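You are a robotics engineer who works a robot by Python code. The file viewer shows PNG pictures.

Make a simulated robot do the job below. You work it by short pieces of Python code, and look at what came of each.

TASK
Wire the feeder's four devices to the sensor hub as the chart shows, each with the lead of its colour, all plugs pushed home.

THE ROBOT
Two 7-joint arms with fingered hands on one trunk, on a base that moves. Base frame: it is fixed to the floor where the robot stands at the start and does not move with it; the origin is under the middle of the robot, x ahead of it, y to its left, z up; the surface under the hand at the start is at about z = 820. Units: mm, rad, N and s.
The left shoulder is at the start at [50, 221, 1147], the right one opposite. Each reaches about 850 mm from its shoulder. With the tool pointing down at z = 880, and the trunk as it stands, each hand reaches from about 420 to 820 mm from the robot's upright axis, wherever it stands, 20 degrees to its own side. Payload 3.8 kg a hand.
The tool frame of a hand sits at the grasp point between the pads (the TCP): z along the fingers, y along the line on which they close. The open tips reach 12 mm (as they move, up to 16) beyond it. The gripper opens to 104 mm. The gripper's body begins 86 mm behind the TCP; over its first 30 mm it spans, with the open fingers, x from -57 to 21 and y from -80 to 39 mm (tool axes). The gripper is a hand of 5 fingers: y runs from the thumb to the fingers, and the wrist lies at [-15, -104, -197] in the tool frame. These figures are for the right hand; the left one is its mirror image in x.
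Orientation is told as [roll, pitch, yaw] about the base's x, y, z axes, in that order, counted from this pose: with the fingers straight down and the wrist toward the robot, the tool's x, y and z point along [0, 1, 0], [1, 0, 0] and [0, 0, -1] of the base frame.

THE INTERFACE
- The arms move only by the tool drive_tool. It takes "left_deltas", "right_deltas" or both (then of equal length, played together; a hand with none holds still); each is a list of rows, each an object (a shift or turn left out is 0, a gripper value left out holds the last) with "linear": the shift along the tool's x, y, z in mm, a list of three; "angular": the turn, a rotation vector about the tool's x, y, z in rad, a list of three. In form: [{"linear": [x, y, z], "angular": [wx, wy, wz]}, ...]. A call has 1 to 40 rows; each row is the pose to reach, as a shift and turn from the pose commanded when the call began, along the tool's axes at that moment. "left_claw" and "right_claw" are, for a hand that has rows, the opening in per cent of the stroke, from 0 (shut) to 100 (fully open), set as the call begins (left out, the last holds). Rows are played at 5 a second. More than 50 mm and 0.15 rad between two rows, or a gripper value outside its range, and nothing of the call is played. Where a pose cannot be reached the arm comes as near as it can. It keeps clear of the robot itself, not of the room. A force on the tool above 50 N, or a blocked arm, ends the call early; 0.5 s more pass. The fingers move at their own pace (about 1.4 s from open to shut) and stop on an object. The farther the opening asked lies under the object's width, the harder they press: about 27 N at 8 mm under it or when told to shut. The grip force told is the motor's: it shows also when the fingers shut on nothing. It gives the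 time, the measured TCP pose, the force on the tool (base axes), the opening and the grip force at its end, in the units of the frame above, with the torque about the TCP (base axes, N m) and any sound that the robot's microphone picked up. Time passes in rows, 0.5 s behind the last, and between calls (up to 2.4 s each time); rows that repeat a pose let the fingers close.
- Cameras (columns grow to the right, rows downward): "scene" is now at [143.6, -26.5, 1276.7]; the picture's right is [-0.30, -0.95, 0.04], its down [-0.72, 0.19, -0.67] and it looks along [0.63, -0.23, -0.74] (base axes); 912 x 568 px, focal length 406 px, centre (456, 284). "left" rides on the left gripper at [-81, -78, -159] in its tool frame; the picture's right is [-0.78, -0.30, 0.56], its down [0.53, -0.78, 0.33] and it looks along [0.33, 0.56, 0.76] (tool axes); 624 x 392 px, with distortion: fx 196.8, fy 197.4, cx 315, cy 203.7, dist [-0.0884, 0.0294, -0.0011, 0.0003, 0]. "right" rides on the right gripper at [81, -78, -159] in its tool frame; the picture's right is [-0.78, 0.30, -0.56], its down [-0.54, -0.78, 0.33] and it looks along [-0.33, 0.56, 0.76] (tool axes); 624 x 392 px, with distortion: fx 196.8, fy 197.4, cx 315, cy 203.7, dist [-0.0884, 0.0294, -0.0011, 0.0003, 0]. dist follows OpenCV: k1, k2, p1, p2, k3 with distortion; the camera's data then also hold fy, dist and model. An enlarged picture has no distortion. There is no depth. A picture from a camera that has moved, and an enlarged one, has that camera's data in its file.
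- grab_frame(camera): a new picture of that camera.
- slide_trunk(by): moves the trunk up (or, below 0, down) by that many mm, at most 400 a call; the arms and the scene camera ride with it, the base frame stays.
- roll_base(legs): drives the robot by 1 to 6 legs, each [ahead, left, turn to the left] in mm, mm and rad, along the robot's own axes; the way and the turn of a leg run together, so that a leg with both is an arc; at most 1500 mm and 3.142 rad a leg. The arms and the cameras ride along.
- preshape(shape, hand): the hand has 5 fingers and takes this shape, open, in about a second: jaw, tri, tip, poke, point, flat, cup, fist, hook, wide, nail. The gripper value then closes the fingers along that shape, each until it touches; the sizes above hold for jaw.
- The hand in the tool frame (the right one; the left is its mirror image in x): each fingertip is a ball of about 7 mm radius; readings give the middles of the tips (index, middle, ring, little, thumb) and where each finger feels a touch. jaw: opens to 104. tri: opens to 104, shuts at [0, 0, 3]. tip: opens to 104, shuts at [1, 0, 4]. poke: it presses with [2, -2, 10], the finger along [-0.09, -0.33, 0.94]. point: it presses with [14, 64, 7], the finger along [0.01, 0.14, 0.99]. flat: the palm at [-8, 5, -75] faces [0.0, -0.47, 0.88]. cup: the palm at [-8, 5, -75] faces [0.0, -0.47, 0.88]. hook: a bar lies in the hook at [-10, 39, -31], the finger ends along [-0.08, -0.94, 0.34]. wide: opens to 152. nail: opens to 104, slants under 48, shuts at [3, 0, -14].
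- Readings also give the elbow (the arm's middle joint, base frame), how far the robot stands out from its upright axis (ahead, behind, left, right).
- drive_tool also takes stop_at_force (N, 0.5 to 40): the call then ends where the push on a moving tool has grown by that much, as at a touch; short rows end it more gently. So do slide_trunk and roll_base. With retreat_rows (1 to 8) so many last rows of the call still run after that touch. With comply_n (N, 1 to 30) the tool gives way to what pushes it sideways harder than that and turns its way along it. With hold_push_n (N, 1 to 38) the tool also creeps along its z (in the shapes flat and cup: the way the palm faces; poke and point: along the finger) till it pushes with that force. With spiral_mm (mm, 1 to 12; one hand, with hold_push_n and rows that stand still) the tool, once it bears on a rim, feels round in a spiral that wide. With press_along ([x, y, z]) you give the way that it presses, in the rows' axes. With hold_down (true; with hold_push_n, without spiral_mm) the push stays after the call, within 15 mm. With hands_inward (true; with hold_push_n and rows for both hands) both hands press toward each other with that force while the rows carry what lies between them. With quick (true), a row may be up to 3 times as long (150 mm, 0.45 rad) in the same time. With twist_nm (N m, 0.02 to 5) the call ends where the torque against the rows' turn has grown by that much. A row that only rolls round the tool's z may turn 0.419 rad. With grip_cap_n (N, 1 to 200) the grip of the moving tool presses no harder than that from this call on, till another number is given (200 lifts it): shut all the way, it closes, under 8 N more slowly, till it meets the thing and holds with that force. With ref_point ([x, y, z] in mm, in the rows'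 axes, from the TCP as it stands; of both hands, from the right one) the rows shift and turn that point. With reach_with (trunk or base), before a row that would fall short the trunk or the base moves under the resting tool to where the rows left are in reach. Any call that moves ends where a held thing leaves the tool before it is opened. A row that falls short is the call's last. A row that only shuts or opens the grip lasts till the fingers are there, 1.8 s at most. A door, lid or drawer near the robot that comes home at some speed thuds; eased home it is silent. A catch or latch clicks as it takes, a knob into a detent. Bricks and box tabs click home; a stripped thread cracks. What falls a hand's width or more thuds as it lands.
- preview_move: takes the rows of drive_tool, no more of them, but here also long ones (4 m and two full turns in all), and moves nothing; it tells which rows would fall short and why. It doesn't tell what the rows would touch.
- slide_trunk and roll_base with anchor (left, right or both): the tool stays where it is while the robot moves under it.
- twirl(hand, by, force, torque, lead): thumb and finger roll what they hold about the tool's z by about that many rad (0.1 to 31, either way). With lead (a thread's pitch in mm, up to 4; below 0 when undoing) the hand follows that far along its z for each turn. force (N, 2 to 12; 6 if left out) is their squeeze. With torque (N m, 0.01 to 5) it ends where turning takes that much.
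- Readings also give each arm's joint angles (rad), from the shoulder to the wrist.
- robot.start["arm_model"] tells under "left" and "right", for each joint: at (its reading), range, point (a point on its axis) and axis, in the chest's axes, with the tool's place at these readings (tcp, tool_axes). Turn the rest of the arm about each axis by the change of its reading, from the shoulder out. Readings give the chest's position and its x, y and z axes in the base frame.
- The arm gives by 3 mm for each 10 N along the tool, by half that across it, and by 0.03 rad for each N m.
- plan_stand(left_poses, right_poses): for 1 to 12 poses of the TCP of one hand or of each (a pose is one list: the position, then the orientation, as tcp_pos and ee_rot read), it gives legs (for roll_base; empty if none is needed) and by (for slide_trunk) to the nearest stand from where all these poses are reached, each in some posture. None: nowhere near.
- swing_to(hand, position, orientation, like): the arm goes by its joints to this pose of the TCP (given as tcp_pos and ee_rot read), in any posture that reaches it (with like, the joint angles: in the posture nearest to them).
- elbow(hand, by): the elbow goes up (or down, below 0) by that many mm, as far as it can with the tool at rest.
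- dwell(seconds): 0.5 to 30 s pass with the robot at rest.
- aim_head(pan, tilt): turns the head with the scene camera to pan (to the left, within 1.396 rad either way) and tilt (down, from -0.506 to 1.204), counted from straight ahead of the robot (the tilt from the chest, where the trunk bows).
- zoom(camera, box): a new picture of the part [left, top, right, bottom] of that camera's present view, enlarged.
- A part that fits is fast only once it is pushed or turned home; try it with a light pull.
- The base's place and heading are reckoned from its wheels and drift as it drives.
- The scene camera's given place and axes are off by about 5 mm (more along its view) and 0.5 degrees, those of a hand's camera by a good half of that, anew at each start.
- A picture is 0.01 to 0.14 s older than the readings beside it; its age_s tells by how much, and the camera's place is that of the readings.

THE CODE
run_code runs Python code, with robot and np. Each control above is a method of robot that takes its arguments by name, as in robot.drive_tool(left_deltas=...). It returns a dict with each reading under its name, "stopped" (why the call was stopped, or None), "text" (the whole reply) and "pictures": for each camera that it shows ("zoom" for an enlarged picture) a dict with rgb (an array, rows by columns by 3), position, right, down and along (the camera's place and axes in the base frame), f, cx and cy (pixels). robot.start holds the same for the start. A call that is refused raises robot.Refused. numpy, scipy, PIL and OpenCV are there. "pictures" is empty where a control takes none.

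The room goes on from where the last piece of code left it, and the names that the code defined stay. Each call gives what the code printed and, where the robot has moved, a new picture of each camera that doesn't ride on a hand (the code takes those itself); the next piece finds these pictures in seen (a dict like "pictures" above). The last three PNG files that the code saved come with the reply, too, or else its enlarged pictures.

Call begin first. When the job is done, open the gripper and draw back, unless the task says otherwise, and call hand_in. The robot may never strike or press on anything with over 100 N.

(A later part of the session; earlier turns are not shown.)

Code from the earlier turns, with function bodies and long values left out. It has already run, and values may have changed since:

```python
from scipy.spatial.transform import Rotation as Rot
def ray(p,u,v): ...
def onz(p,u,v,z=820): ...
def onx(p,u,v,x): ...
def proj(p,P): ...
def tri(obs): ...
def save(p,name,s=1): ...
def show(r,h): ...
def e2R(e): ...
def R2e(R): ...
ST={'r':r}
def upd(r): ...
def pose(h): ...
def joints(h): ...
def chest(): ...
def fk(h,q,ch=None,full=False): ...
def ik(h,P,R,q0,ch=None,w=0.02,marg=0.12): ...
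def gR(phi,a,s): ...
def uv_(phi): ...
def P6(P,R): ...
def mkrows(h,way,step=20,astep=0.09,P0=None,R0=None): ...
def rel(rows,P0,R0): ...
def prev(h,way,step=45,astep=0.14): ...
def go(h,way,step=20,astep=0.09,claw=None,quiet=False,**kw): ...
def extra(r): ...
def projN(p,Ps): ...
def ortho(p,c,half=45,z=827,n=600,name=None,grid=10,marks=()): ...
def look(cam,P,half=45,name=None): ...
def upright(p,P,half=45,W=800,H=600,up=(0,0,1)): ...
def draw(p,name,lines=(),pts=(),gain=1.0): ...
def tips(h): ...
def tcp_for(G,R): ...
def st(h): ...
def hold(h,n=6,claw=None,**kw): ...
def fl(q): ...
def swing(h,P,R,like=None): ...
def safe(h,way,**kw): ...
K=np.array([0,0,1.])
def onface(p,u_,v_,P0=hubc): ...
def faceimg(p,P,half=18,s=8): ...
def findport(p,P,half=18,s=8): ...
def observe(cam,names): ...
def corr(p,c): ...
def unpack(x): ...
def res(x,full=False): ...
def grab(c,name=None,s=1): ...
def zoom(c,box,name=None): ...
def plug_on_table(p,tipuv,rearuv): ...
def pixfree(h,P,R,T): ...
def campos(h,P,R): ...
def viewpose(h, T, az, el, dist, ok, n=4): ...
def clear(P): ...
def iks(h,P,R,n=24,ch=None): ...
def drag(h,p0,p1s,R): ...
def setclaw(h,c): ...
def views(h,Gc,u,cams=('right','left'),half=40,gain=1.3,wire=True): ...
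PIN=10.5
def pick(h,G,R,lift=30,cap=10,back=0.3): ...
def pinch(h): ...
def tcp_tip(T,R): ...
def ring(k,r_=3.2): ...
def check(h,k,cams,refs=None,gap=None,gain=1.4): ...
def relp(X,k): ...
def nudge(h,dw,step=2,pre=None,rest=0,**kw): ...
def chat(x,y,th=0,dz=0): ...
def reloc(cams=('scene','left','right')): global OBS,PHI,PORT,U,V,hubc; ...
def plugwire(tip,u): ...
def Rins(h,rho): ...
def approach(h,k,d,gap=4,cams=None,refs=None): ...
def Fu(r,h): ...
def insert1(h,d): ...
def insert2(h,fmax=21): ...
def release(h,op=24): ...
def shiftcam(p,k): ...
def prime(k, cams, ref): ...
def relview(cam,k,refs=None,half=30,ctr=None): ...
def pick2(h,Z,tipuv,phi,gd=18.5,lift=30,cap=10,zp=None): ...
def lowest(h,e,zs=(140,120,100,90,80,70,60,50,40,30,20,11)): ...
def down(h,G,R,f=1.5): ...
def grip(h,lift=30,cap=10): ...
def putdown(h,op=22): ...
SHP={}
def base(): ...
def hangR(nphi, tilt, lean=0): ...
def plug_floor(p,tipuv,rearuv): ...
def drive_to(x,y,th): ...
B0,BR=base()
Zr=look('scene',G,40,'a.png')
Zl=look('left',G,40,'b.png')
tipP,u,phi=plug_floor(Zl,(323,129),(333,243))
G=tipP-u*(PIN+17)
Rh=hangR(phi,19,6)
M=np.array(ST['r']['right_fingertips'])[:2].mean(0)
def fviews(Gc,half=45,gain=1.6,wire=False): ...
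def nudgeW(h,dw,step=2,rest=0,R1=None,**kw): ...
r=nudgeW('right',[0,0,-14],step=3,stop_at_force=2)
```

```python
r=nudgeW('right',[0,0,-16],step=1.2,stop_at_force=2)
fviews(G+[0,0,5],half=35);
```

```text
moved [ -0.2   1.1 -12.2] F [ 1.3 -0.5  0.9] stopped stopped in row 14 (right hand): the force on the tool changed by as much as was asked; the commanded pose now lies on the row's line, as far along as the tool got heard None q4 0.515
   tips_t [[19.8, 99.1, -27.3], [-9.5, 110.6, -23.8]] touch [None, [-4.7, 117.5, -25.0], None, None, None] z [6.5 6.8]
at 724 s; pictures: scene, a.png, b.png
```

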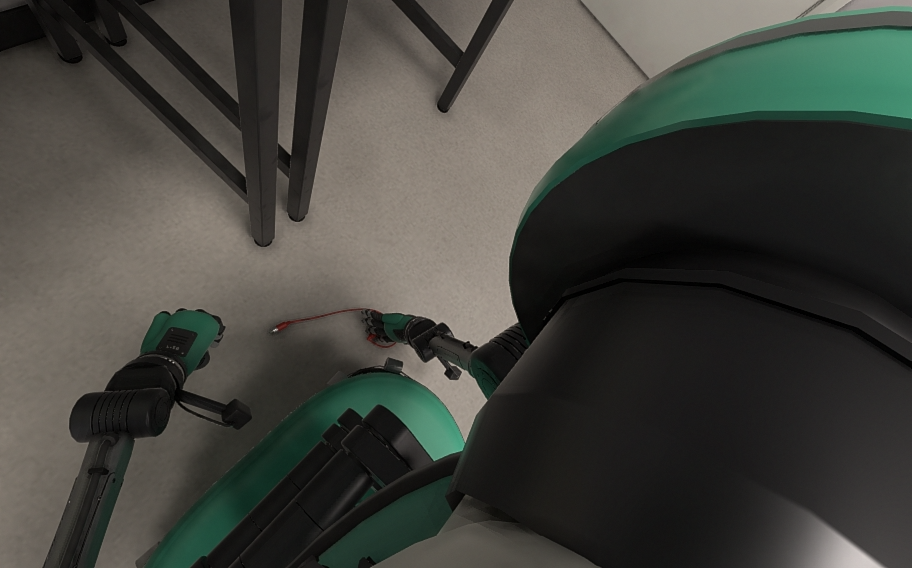

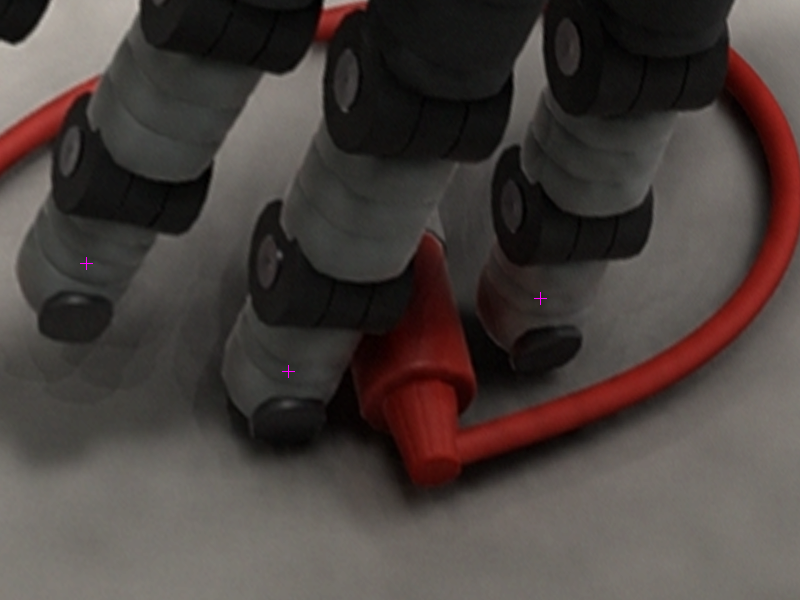

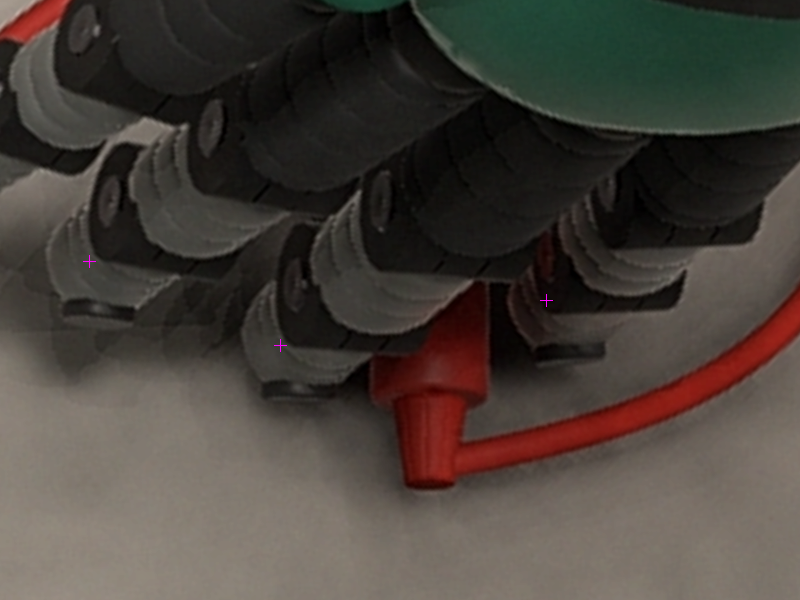

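```python
r=upd(robot.preshape(shape='flat',hand='right'));print(r['stopped'],r['right_fingertips'],r.get('right_touch'),r['right_wrist_force'],tips('right')[:2])
r=upd(robot.dwell(seconds=0.5));print(r['right_fingertips'],r.get('right_touch'),r['right_mean force'])
fviews(G+[0,0,5],half=35);
```

```text
None [[12.5, 96.6, -23.5], [-11.2, 108.8, -22.5], [-33.1, 99.6, -26.2], [-56.3, 76.2, -37.4], [43.8, 55.3, -46.9]] [[8.0, 101.4, -23.4], [-5.8, 112.0, -22.2], None, None, None] [-0.1, 0.2, 0.9] [[  31.7 -616.4    8.7]
 [  58.  -612.2    7.9]]
[[11.7, 96.5, -23.4], [-11.9, 106.3, -18.7], [-32.8, 98.3, -24.0], [-54.8, 75.1, -36.1], [41.4, 56.3, -47.5]] [[7.2, 98.1, -23.8], [-5.9, 104.7, -20.7], None, None, None] [0.3, 0.18, 0.38]
at 725 s; pictures: scene, a.png, b.png
```

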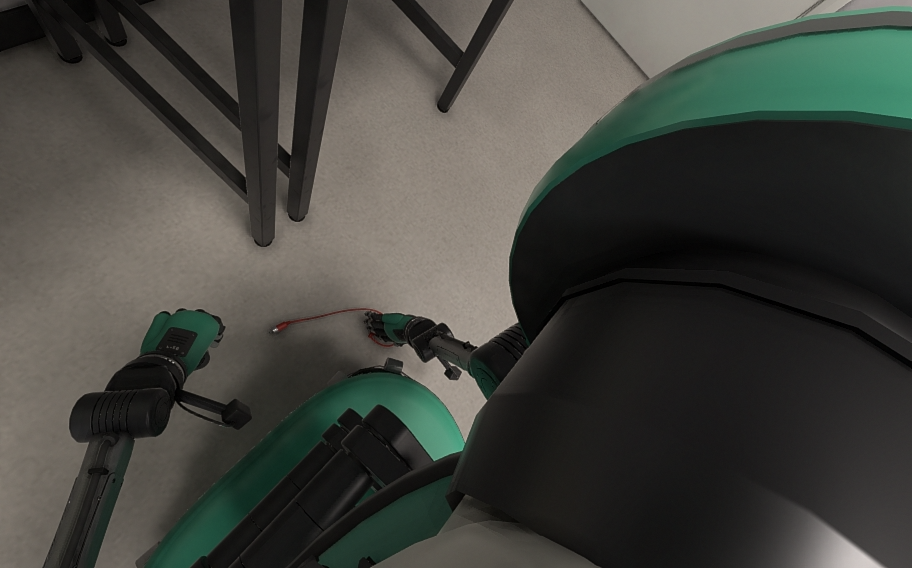

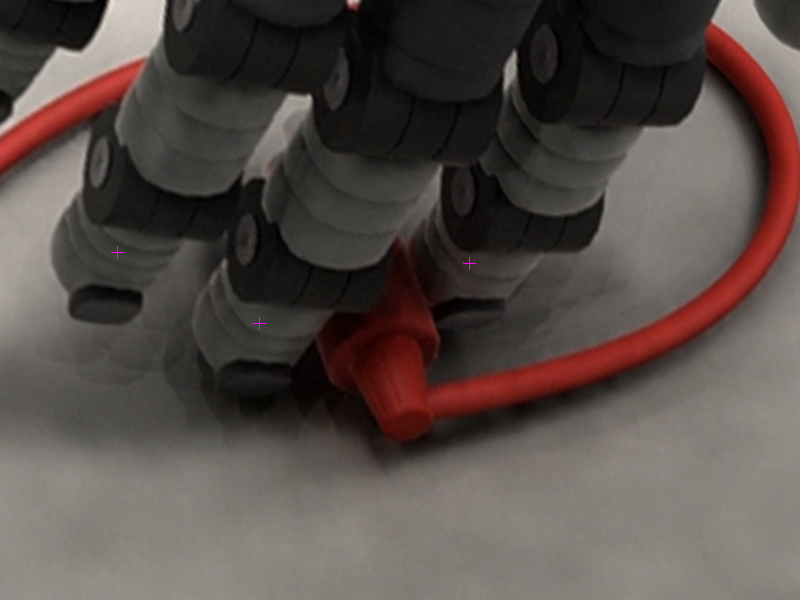

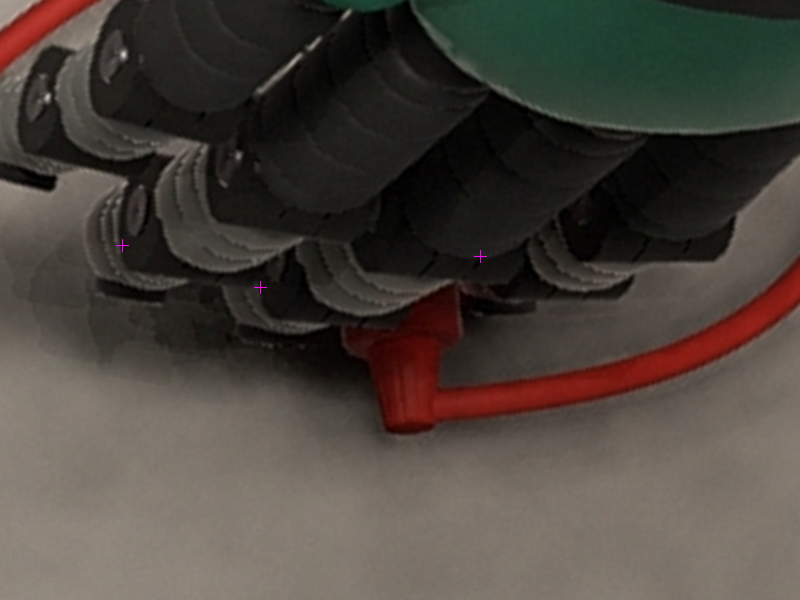

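```python
r=nudgeW('right',[0,0,10],step=2,rest=2)
fviews(G+[0,0,10],half=35);
```

```text
moved [ 0.8 -1.4  7.6] F [ 0.2 -0.2 -0.2] stopped None heard None q4 0.67
   tips_t [[12.6, 99.6, -30.7], [-9.6, 106.3, -18.9]] touch [[7.9, 106.6, -29.3], [-4.1, 106.9, -23.4], None, None, None] z [18.1 14.6]
at 728 s; pictures: scene, a.png, b.png
```

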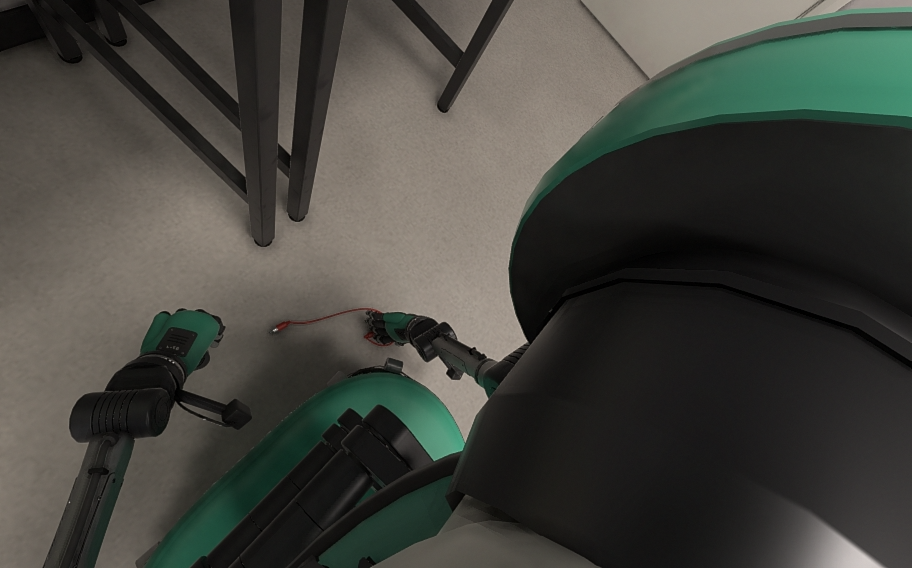

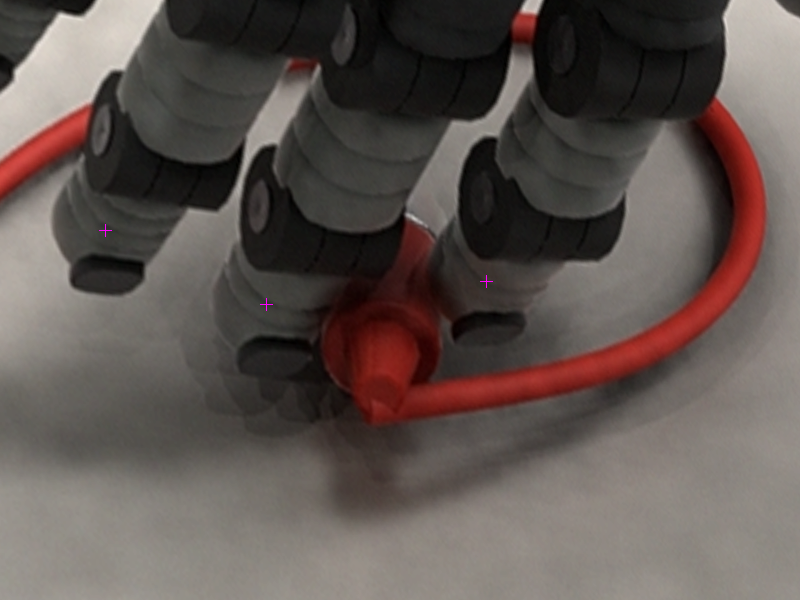

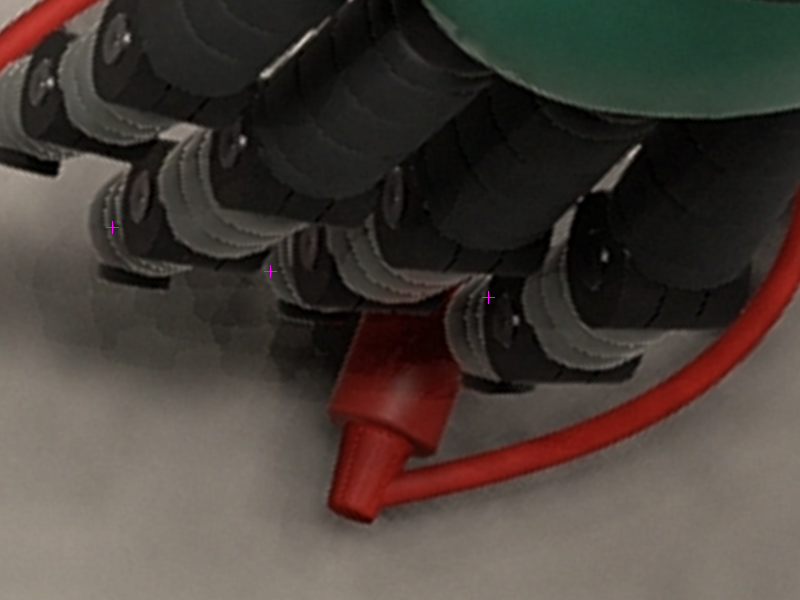

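```python
r=nudgeW('right',[0,0,-13],step=1.2,stop_at_force=3)
r=upd(robot.preshape(shape='wide',hand='right'));print(r['stopped'],r['right_fingertips'],r.get('right_touch'),r['right_wrist_force'],tips('right')[:2])
r=upd(robot.dwell(seconds=1));print(r['right_fingertips'],r.get('right_touch'),r['right_mean force'],r.get('heard'))
Gc=tips('right')[:2].mean(0)
fviews(Gc,half=40);
```

```text
moved [-1.5  2.6 -0.2] F [-0.3  1.   0.4] stopped stopped in row 4 (right hand): the force on the tool changed by as much as was asked; the commanded pose now lies on the row's line, as far along as the tool got heard None q4 0.646
   tips_t [[11.7, 96.2, -24.9], [-9.7, 107.2, -20.6]] touch [[8.9, 101.2, -21.5], None, None, None, None] z [18.  15.3]
None [[6.4, 82.2, -15.4], [-10.6, 84.7, -13.0], [-27.8, 85.7, -18.4], [-46.9, 76.9, -37.7], [9.7, -74.0, -8.1]] None [-0.6, 0.0, 0.8] [[  32.6 -631.2   24.5]
 [  49.5 -633.1   27.5]]
[[5.7, 83.2, -13.5], [-10.9, 83.2, -13.1], [-27.8, 83.0, -16.2], [-45.7, 75.9, -34.4], [0.5, -83.3, -15.1]] None [-0.3, -0.11, 0.09] None
at 731 s; pictures: scene, a.png, b.png
```

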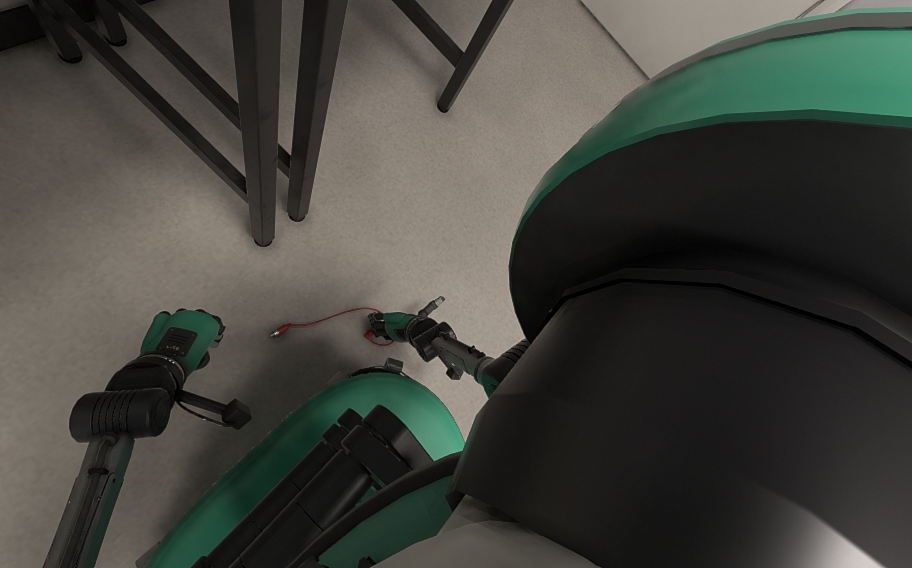

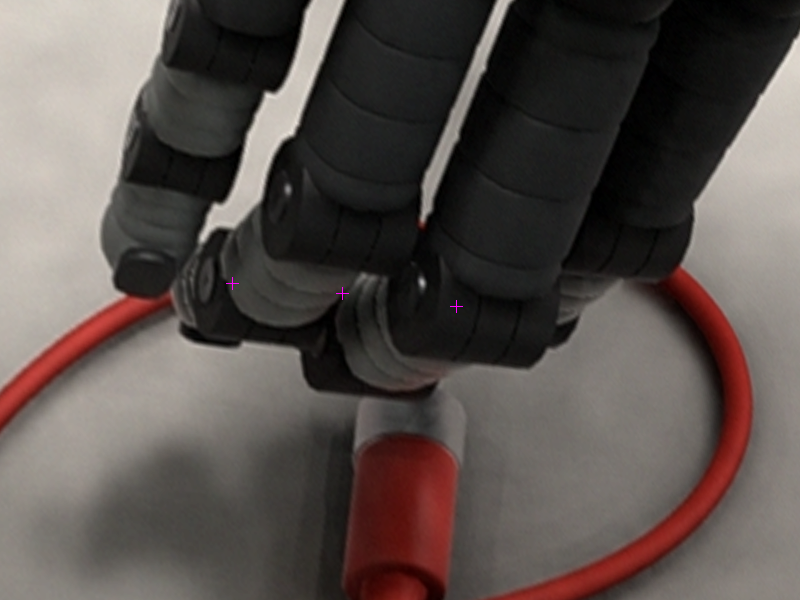

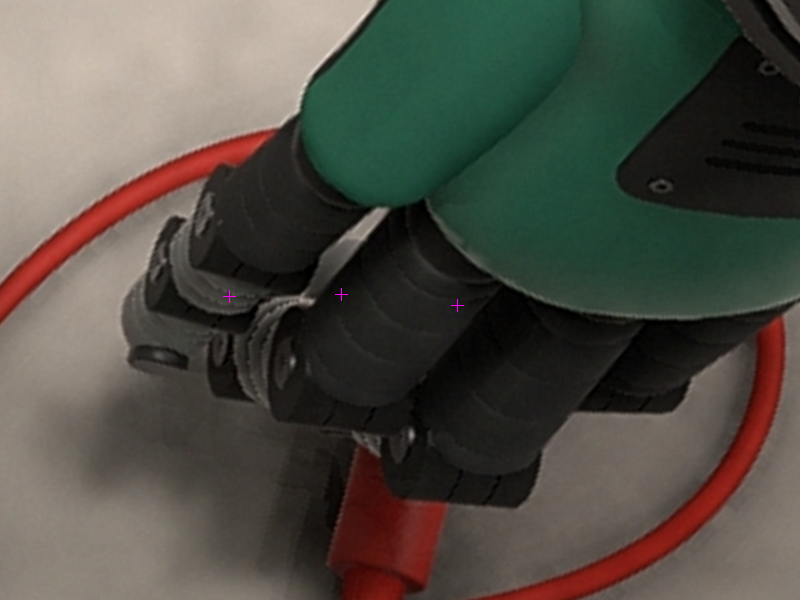

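```python
r=nudgeW('right',[0,0,25],step=6)
r=upd(robot.preshape(shape='cup',hand='right'));r=upd(robot.dwell(seconds=1));print(r['right_fingertips'])
Zl=upright(look('left',G,50),G,40);draw(Zl,'a.png',(),tips('right')[:3],1.6)
Zr=upright(look('scene',G,50),G,40,up=uv_(phi));draw(Zr,'b.png',(),tips('right')[:3],1.6)
```

```text
moved [-0.7 -2.9 24.5] F [ 0.1 -0.3  0.5] stopped None heard None q4 0.909
   tips_t [[5.7, 83.2, -13.5], [-10.9, 83.2, -13.1]] touch None z [47.6 53.4]
[[18.6, 99.0, -28.6], [-9.2, 110.1, -24.1], [-38.3, 101.4, -28.6], [-63.7, 76.8, -40.1], [53.5, 40.1, -34.9]]
at 734 s; pictures: scene, a.png, b.png
```

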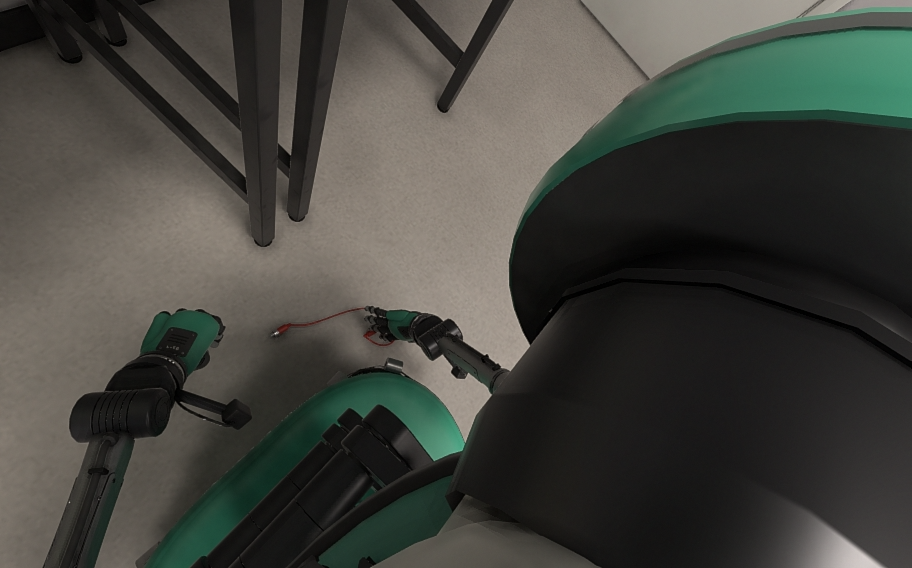

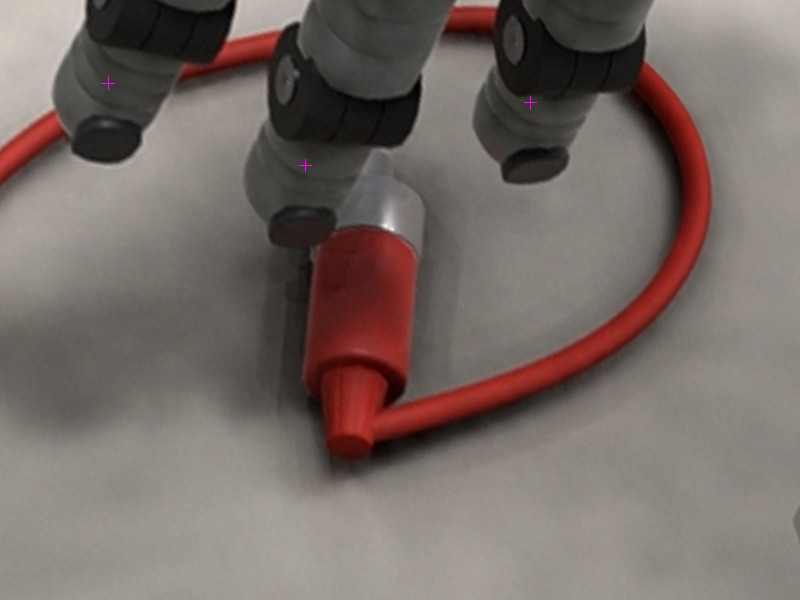

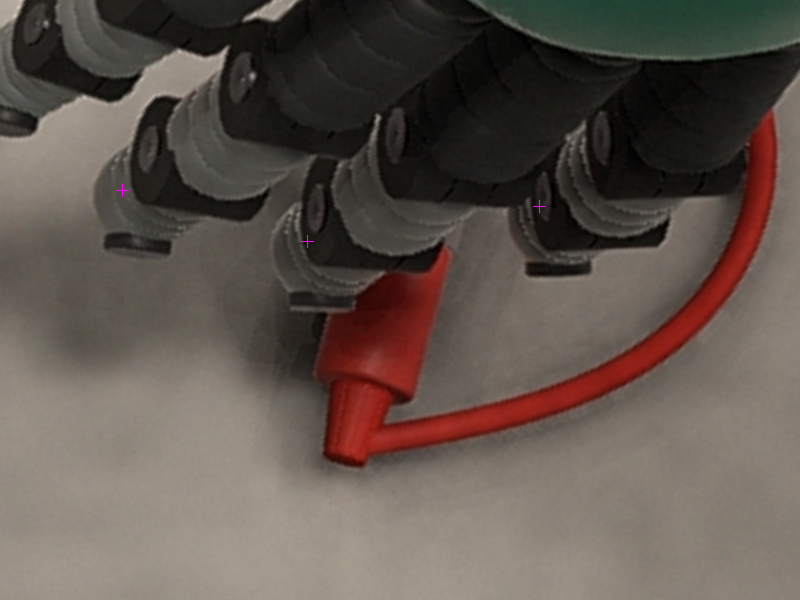

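```python
tipP,u,phi=plug_floor(Zl,(372,172),(350,441));plug_floor(Zr,(425,200),(345,455))
phi=-111;u=uv_(phi)
G=onz(Zl,356,368,7)+u*12.5;print(G)
Rh=hangR(phi,14,3);M=SHP['flat',100][:2].mean(0)+[2.0,0,0]
r=safe('right',[(G+[0,0,14]-Rh@M,Rh)],step=6,astep=0.04)
print(tips('right')[:2],prev('right',[(G+[0,0,-8]-Rh@M,Rh)],step=5).split('\n')[0])
fviews(G+[0,0,5],half=35);
```

```text
tipball [  39.2 -634.4    7. ] len 45.6 phi -111.8
tipball [  37.4 -625.3    7. ] len 36.9 phi -114.9
[  47.3 -614.7    7. ]
right tcp [   7.4 -686.8   78.6] rot [-24.8  46.   51.2] F [-0.1  0.2  0.4] M [0.0, -0.01, 0.0] open 58.8 gf 0.0 stopped None
   q [0.21, -0.0, 0.45, 0.78, -0.05, -0.15, -1.68] elbow [-90.5, -495.7, 583.2]
[[  36.2 -604.9   20.1]
 [  65.6 -611.6   17.4]] every row is in reach
at 736 s; pictures: scene, a.png, b.png
```

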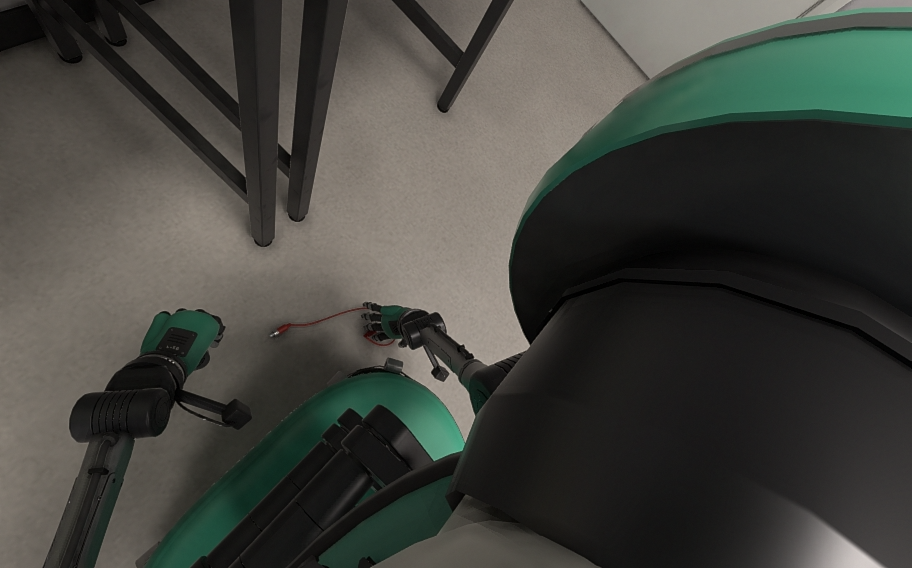

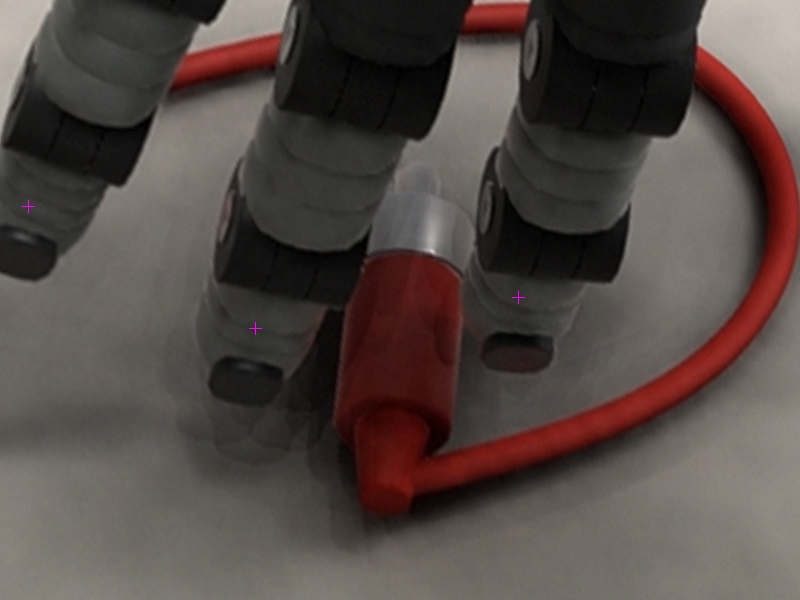

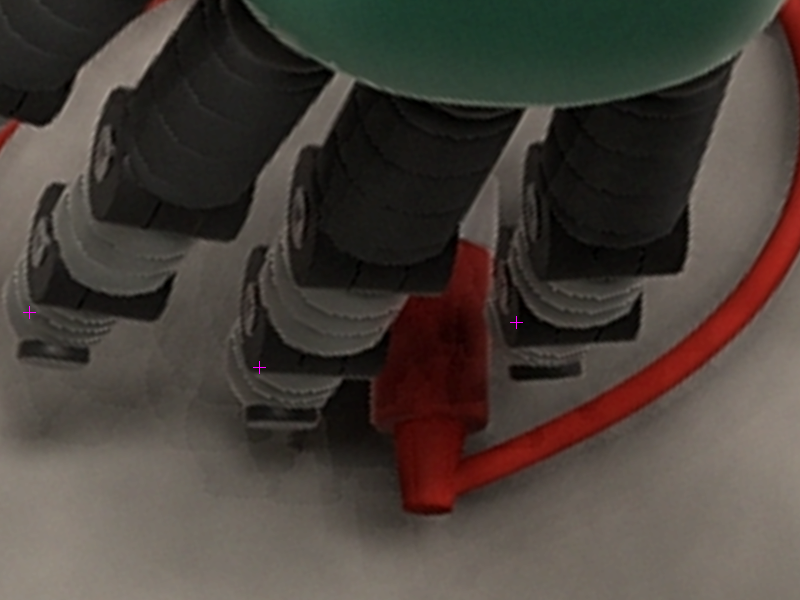

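```python
r=nudgeW('right',u*1.5+[-0.7,0.3,0],step=2,rest=1)
r=nudgeW('right',[0,0,-19],step=1.0,stop_at_force=7)
r=upd(robot.preshape(shape='flat',hand='right'));r=upd(robot.dwell(seconds=0.7));print(r['right_fingertips'][:2],r.get('right_touch'),r['right_mean force'],tips('right')[:2,2])
r=nudgeW('right',[0,0,-6],step=0.6,stop_at_force=8,rest=2)
fviews(G+[0,0,5],half=35);
```

```text
moved [-2.3 -0.8  1.2] F [-0.7  0.6  0.8] stopped None heard None q4 0.766
   tips_t [[18.6, 99.0, -28.6], [-9.2, 110.1, -24.1]] touch None z [21.3 18.6]
moved [ -0.2  -0.1 -13.4] F [-0.6  0.5  2.4] stopped stopped in row 15 (right hand): the force on the tool changed by as much as was asked; the commanded pose now lies on the row's line, as far along as the tool got heard None q4 0.62
   tips_t [[18.6, 99.0, -28.6], [-9.2, 110.1, -24.1]] touch [None, [-5.1, 118.2, -24.3], None, None, None] z [9.1 6.5]
[[11.5, 95.7, -24.7], [-12.8, 107.0, -19.6]] [[7.1, 99.9, -21.6], [-6.4, 110.3, -20.2], None, None, None] [-0.26, 1.0, 1.85] [11.   6.9]
moved [ 0.5  0.8 -0.4] F [-1.   0.5  4.3] stopped stopped in row 5 (right hand): the force on the tool changed by as much as was asked; the commanded pose now lies on the row's line, as far along as the tool got heard None q4 0.62
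   tips_t [[12.0, 97.5, -26.6], [-11.1, 105.5, -17.8]] touch [[8.1, 101.2, -23.2], [-5.9, 109.5, -18.9], None, None, None] z [11.3  6.9]
at 743 s; pictures: scene, a.png, b.png
```

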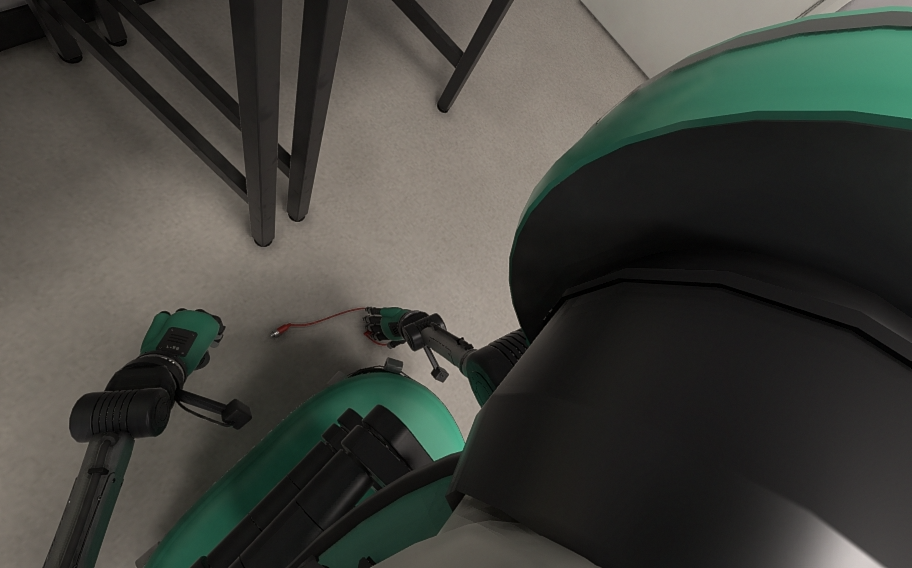

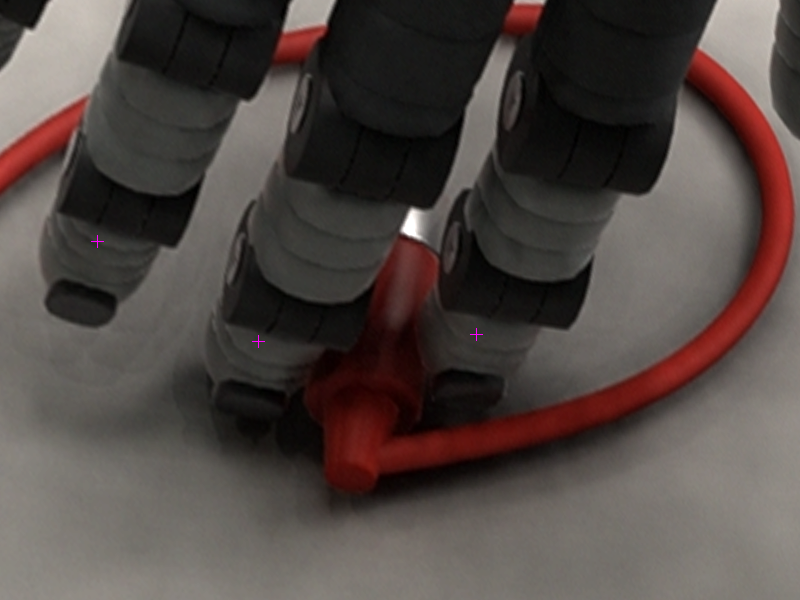

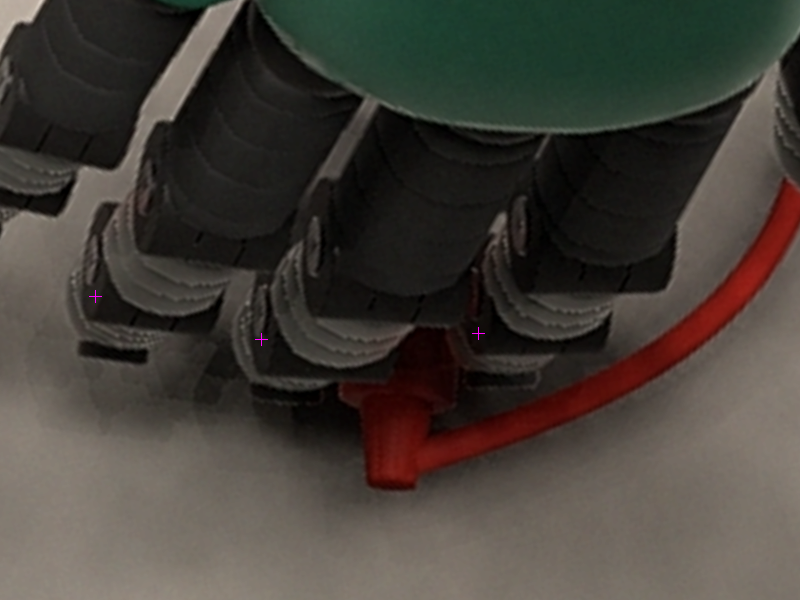

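```python
def pivot(h,C,axis,deg,dw=(0,0,0),n=10,rest=2,**kw):
    P,R=pose(h);rows=[]
    for i in range(1,n+1):
        Q=Rot.from_rotvec(np.array(axis)*np.radians(deg)*i/n).as_matrix()
        rows.append((C+Q@(P-C)+np.array(dw)*i/n,Q@R))
    rows+=[rows[-1]]*rest
    r=upd(robot.drive_tool(**{h+'_deltas':rel(rows,P,R)},**kw))
    print('F',np.array(r.get(h+'_mean force',r[h+'_wrist_force'])),'stopped',r['stopped'],'q4',joints(h)[3])
    print('   tips_t',np.array(r[h+'_fingertips'])[:2].tolist(),'touch',r.get(h+'_touch'),'z',tips(h)[:2,2]);return r
t=tips('right');X_=t[0]-t[1];X_[2]=0;X_/=np.linalg.norm(X_);ax=np.cross(X_,-K)
r=pivot('right',t[1],ax,10,n=12,stop_at_force=10)
fviews(G+[0,0,5],half=35);
```

```text
F [-2.8  0.   6.5] stopped stopped in row 2 (right hand): the force on the tool changed by as much as was asked; the commanded pose now lies on the row's line, as far along as the tool got q4 0.609
   tips_t [[11.9, 96.1, -23.2], [-11.1, 105.5, -17.8]] touch [[7.4, 101.7, -22.2], [-6.2, 109.4, -18.3], None, None, None] z [10.6  7.5]
at 744 s; pictures: scene, a.png, b.png
```

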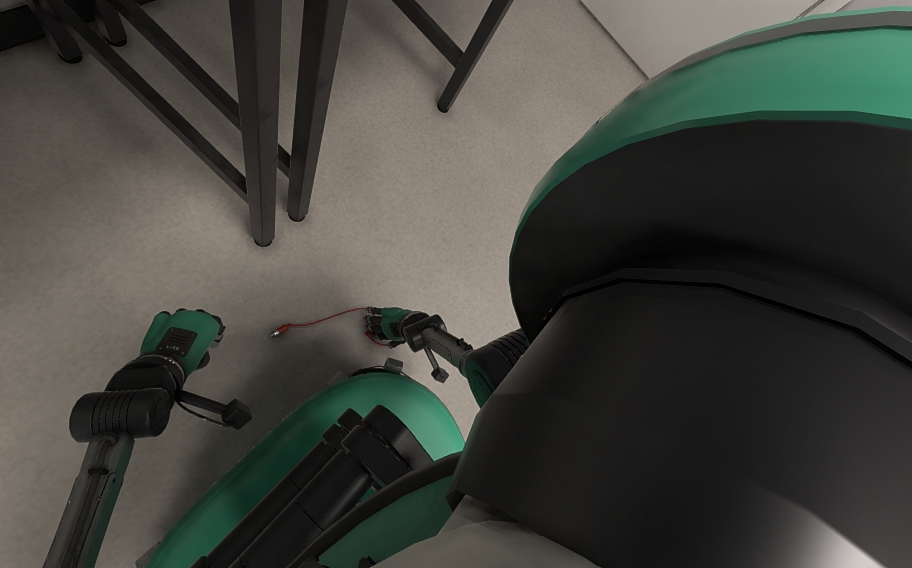

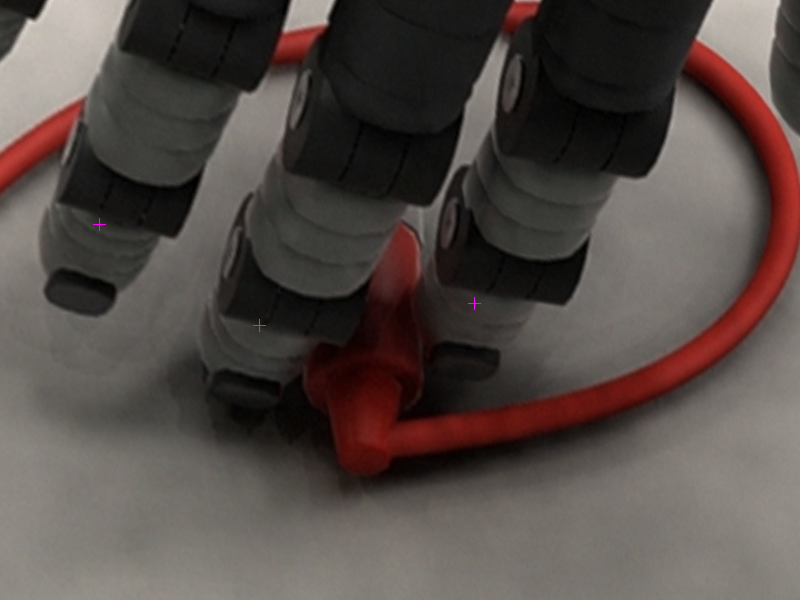

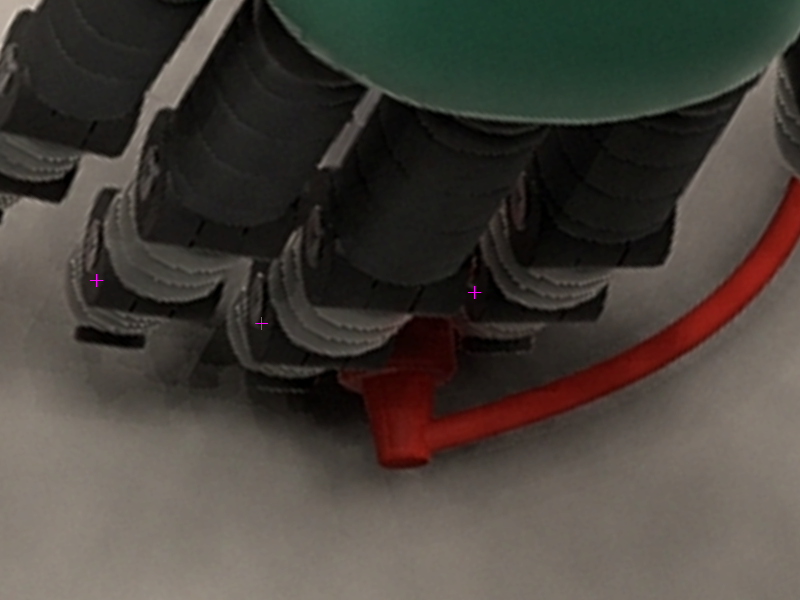

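```python
r=nudgeW('right',[0,0,3],step=1,rest=1)
r=upd(robot.preshape(shape='cup',hand='right'));r=upd(robot.dwell(seconds=0.7))
r=nudgeW('right',[0,0,3],step=1.5,rest=1)
t=tips('right');r=pivot('right',t[:2].mean(0),ax,9.5,n=8)
fviews(G+[0,0,5],half=35);
```

```text
moved [ 1.3 -1.4  1. ] F [-0.1 -0.4 -0.2] stopped None heard None q4 0.634
   tips_t [[12.0, 95.6, -25.4], [-11.4, 107.7, -21.7]] touch [[7.7, 104.4, -24.6], [-5.3, 105.0, -22.8], None, None, None] z [12.1  8.4]
moved [-2.   1.5  3.3] F [ 0.5 -0.2  1. ] stopped None heard None q4 0.67
   tips_t [[20.3, 96.9, -25.6], [-9.7, 110.4, -24.6]] touch None z [12.3 11.3]
F [ 0.5 -0.3 -0.1] stopped None q4 0.464
   tips_t [[20.3, 96.9, -25.6], [-9.7, 110.4, -24.6]] touch None z [ 9.7 13.8]
at 750 s; pictures: scene, a.png, b.png
```

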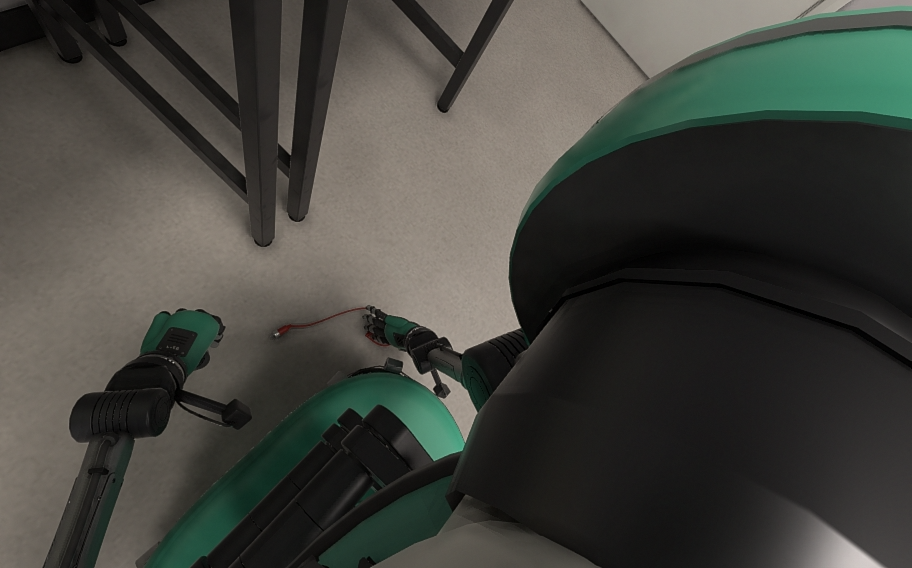

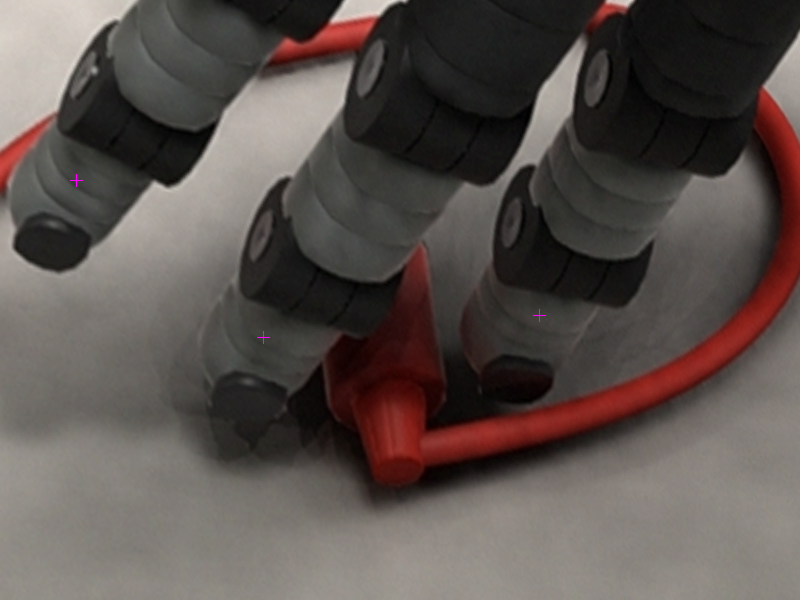

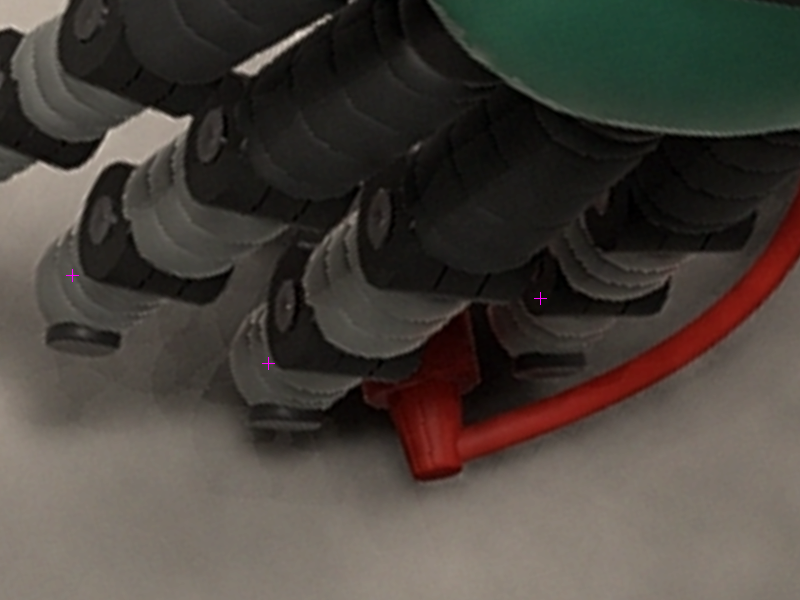

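```python
r=nudgeW('right',u*5,step=2,rest=1)
r=nudgeW('right',[0,0,-7],step=0.8,stop_at_force=4)
r=upd(robot.preshape(shape='flat',hand='right'));r=upd(robot.dwell(seconds=0.7));print(r['right_fingertips'][:2],r.get('right_touch'),r['right_mean force'],tips('right')[:2,2])
r=nudgeW('right',[0,0,-4.5],step=0.6,rest=3)
fviews(G+[0,0,5],half=35);
```

```text
moved [-1.2 -5.5 -0.7] F [-0.1  0.8  0.1] stopped None heard None q4 0.426
   tips_t [[20.3, 96.9, -25.6], [-9.7, 110.4, -24.6]] touch None z [ 9.  13.2]
moved [-0.3  0.8 -3.9] F [0.  1.3 1.5] stopped stopped in row 7 (right hand): the force on the tool changed by as much as was asked; the commanded pose now lies on the row's line, as far along as the tool got heard None q4 0.318
   tips_t [[18.3, 95.6, -25.4], [-9.7, 110.4, -24.6]] touch [[22.9, 103.1, -24.4], None, None, None, None] z [7.2 9.6]
[[12.5, 93.7, -20.6], [-10.7, 103.6, -16.2]] [[7.1, 96.4, -18.8], [-5.3, 101.5, -17.7], None, None, None] [-0.02, 0.24, 0.25] [ 9.1 10.5]
moved [ 0.7 -0.1 -2.5] F [-0.3  0.8  1.7] stopped None heard None q4 0.213
   tips_t [[12.7, 97.8, -27.7], [-9.9, 104.8, -18.7]] touch [[8.2, 99.8, -26.2], [-3.4, 101.5, -21.1], None, None, None] z [8.4 8.8]
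at 757 s; pictures: scene, a.png, b.png
```

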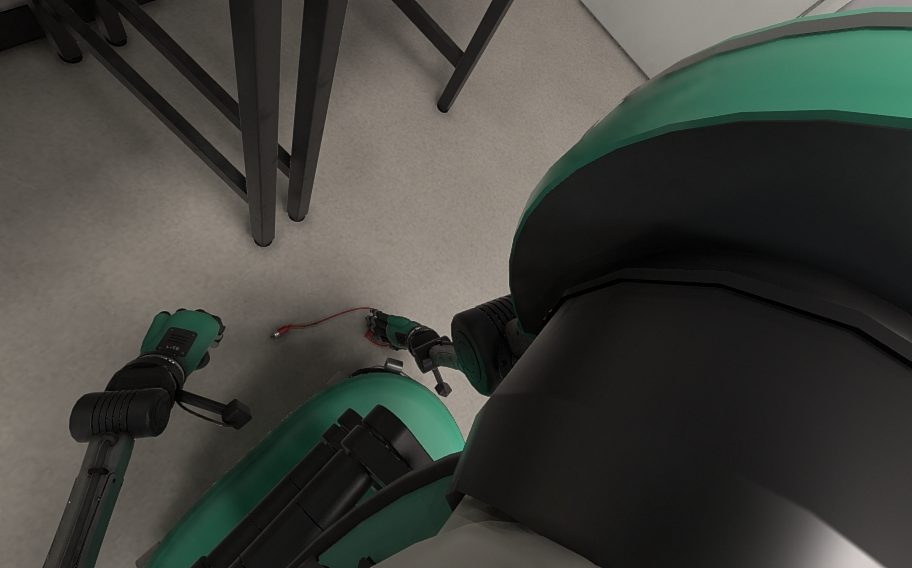

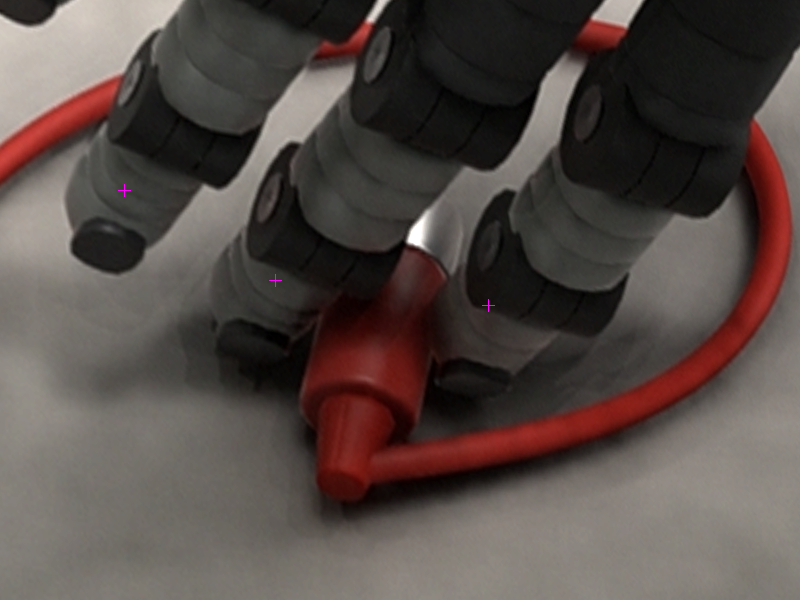

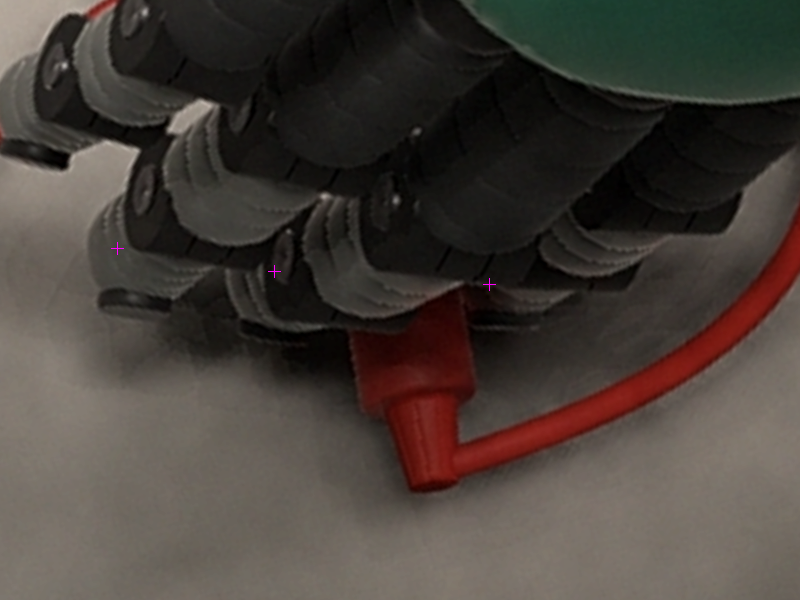

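```python
print(G,u,phi,tipP)
r=ST['r']
for k in r:
    if k.startswith('right'): print(k,r[k])
Zs=fviews(G)
```

```text
[  47.3 -614.7    7. ] [-0.4 -0.9  0. ] -111 [  38.3 -636.7    7. ]
right_tcp_pos [-6.1, -688.5, 63.6]
right_ee_rot [-0.666, 0.735, 0.732]
right_wrist_force [-0.3, 0.8, 1.7]
right_moment [0.15, -0.05, 0.05]
right_opening 0.0
right_gripper_force 0.0
right_shape flat
right_fingertips [[12.7, 97.8, -27.7], [-9.9, 104.8, -18.7], [-33.1, 99.9, -25.6], [-54.9, 76.1, -35.8], [40.8, 57.4, -47.3]]
right_touch [[8.2, 99.8, -26.2], [-3.4, 101.5, -21.1], None, None, None]
right_joint angles [0.398, 0.11, 0.428, 0.213, -0.049, 0.37, -1.618]
right_elbow [-38.9, -532.1, 579.8]
right hand out of reach, approached as far as the arm can row 8 (row 8: the arm is stretched; short by 4.0 mm and 0.0 rad)
right joints allow a turn about the tool's z of [0.0, -0.349]
at 759 s; pictures: a.png, b.png
```

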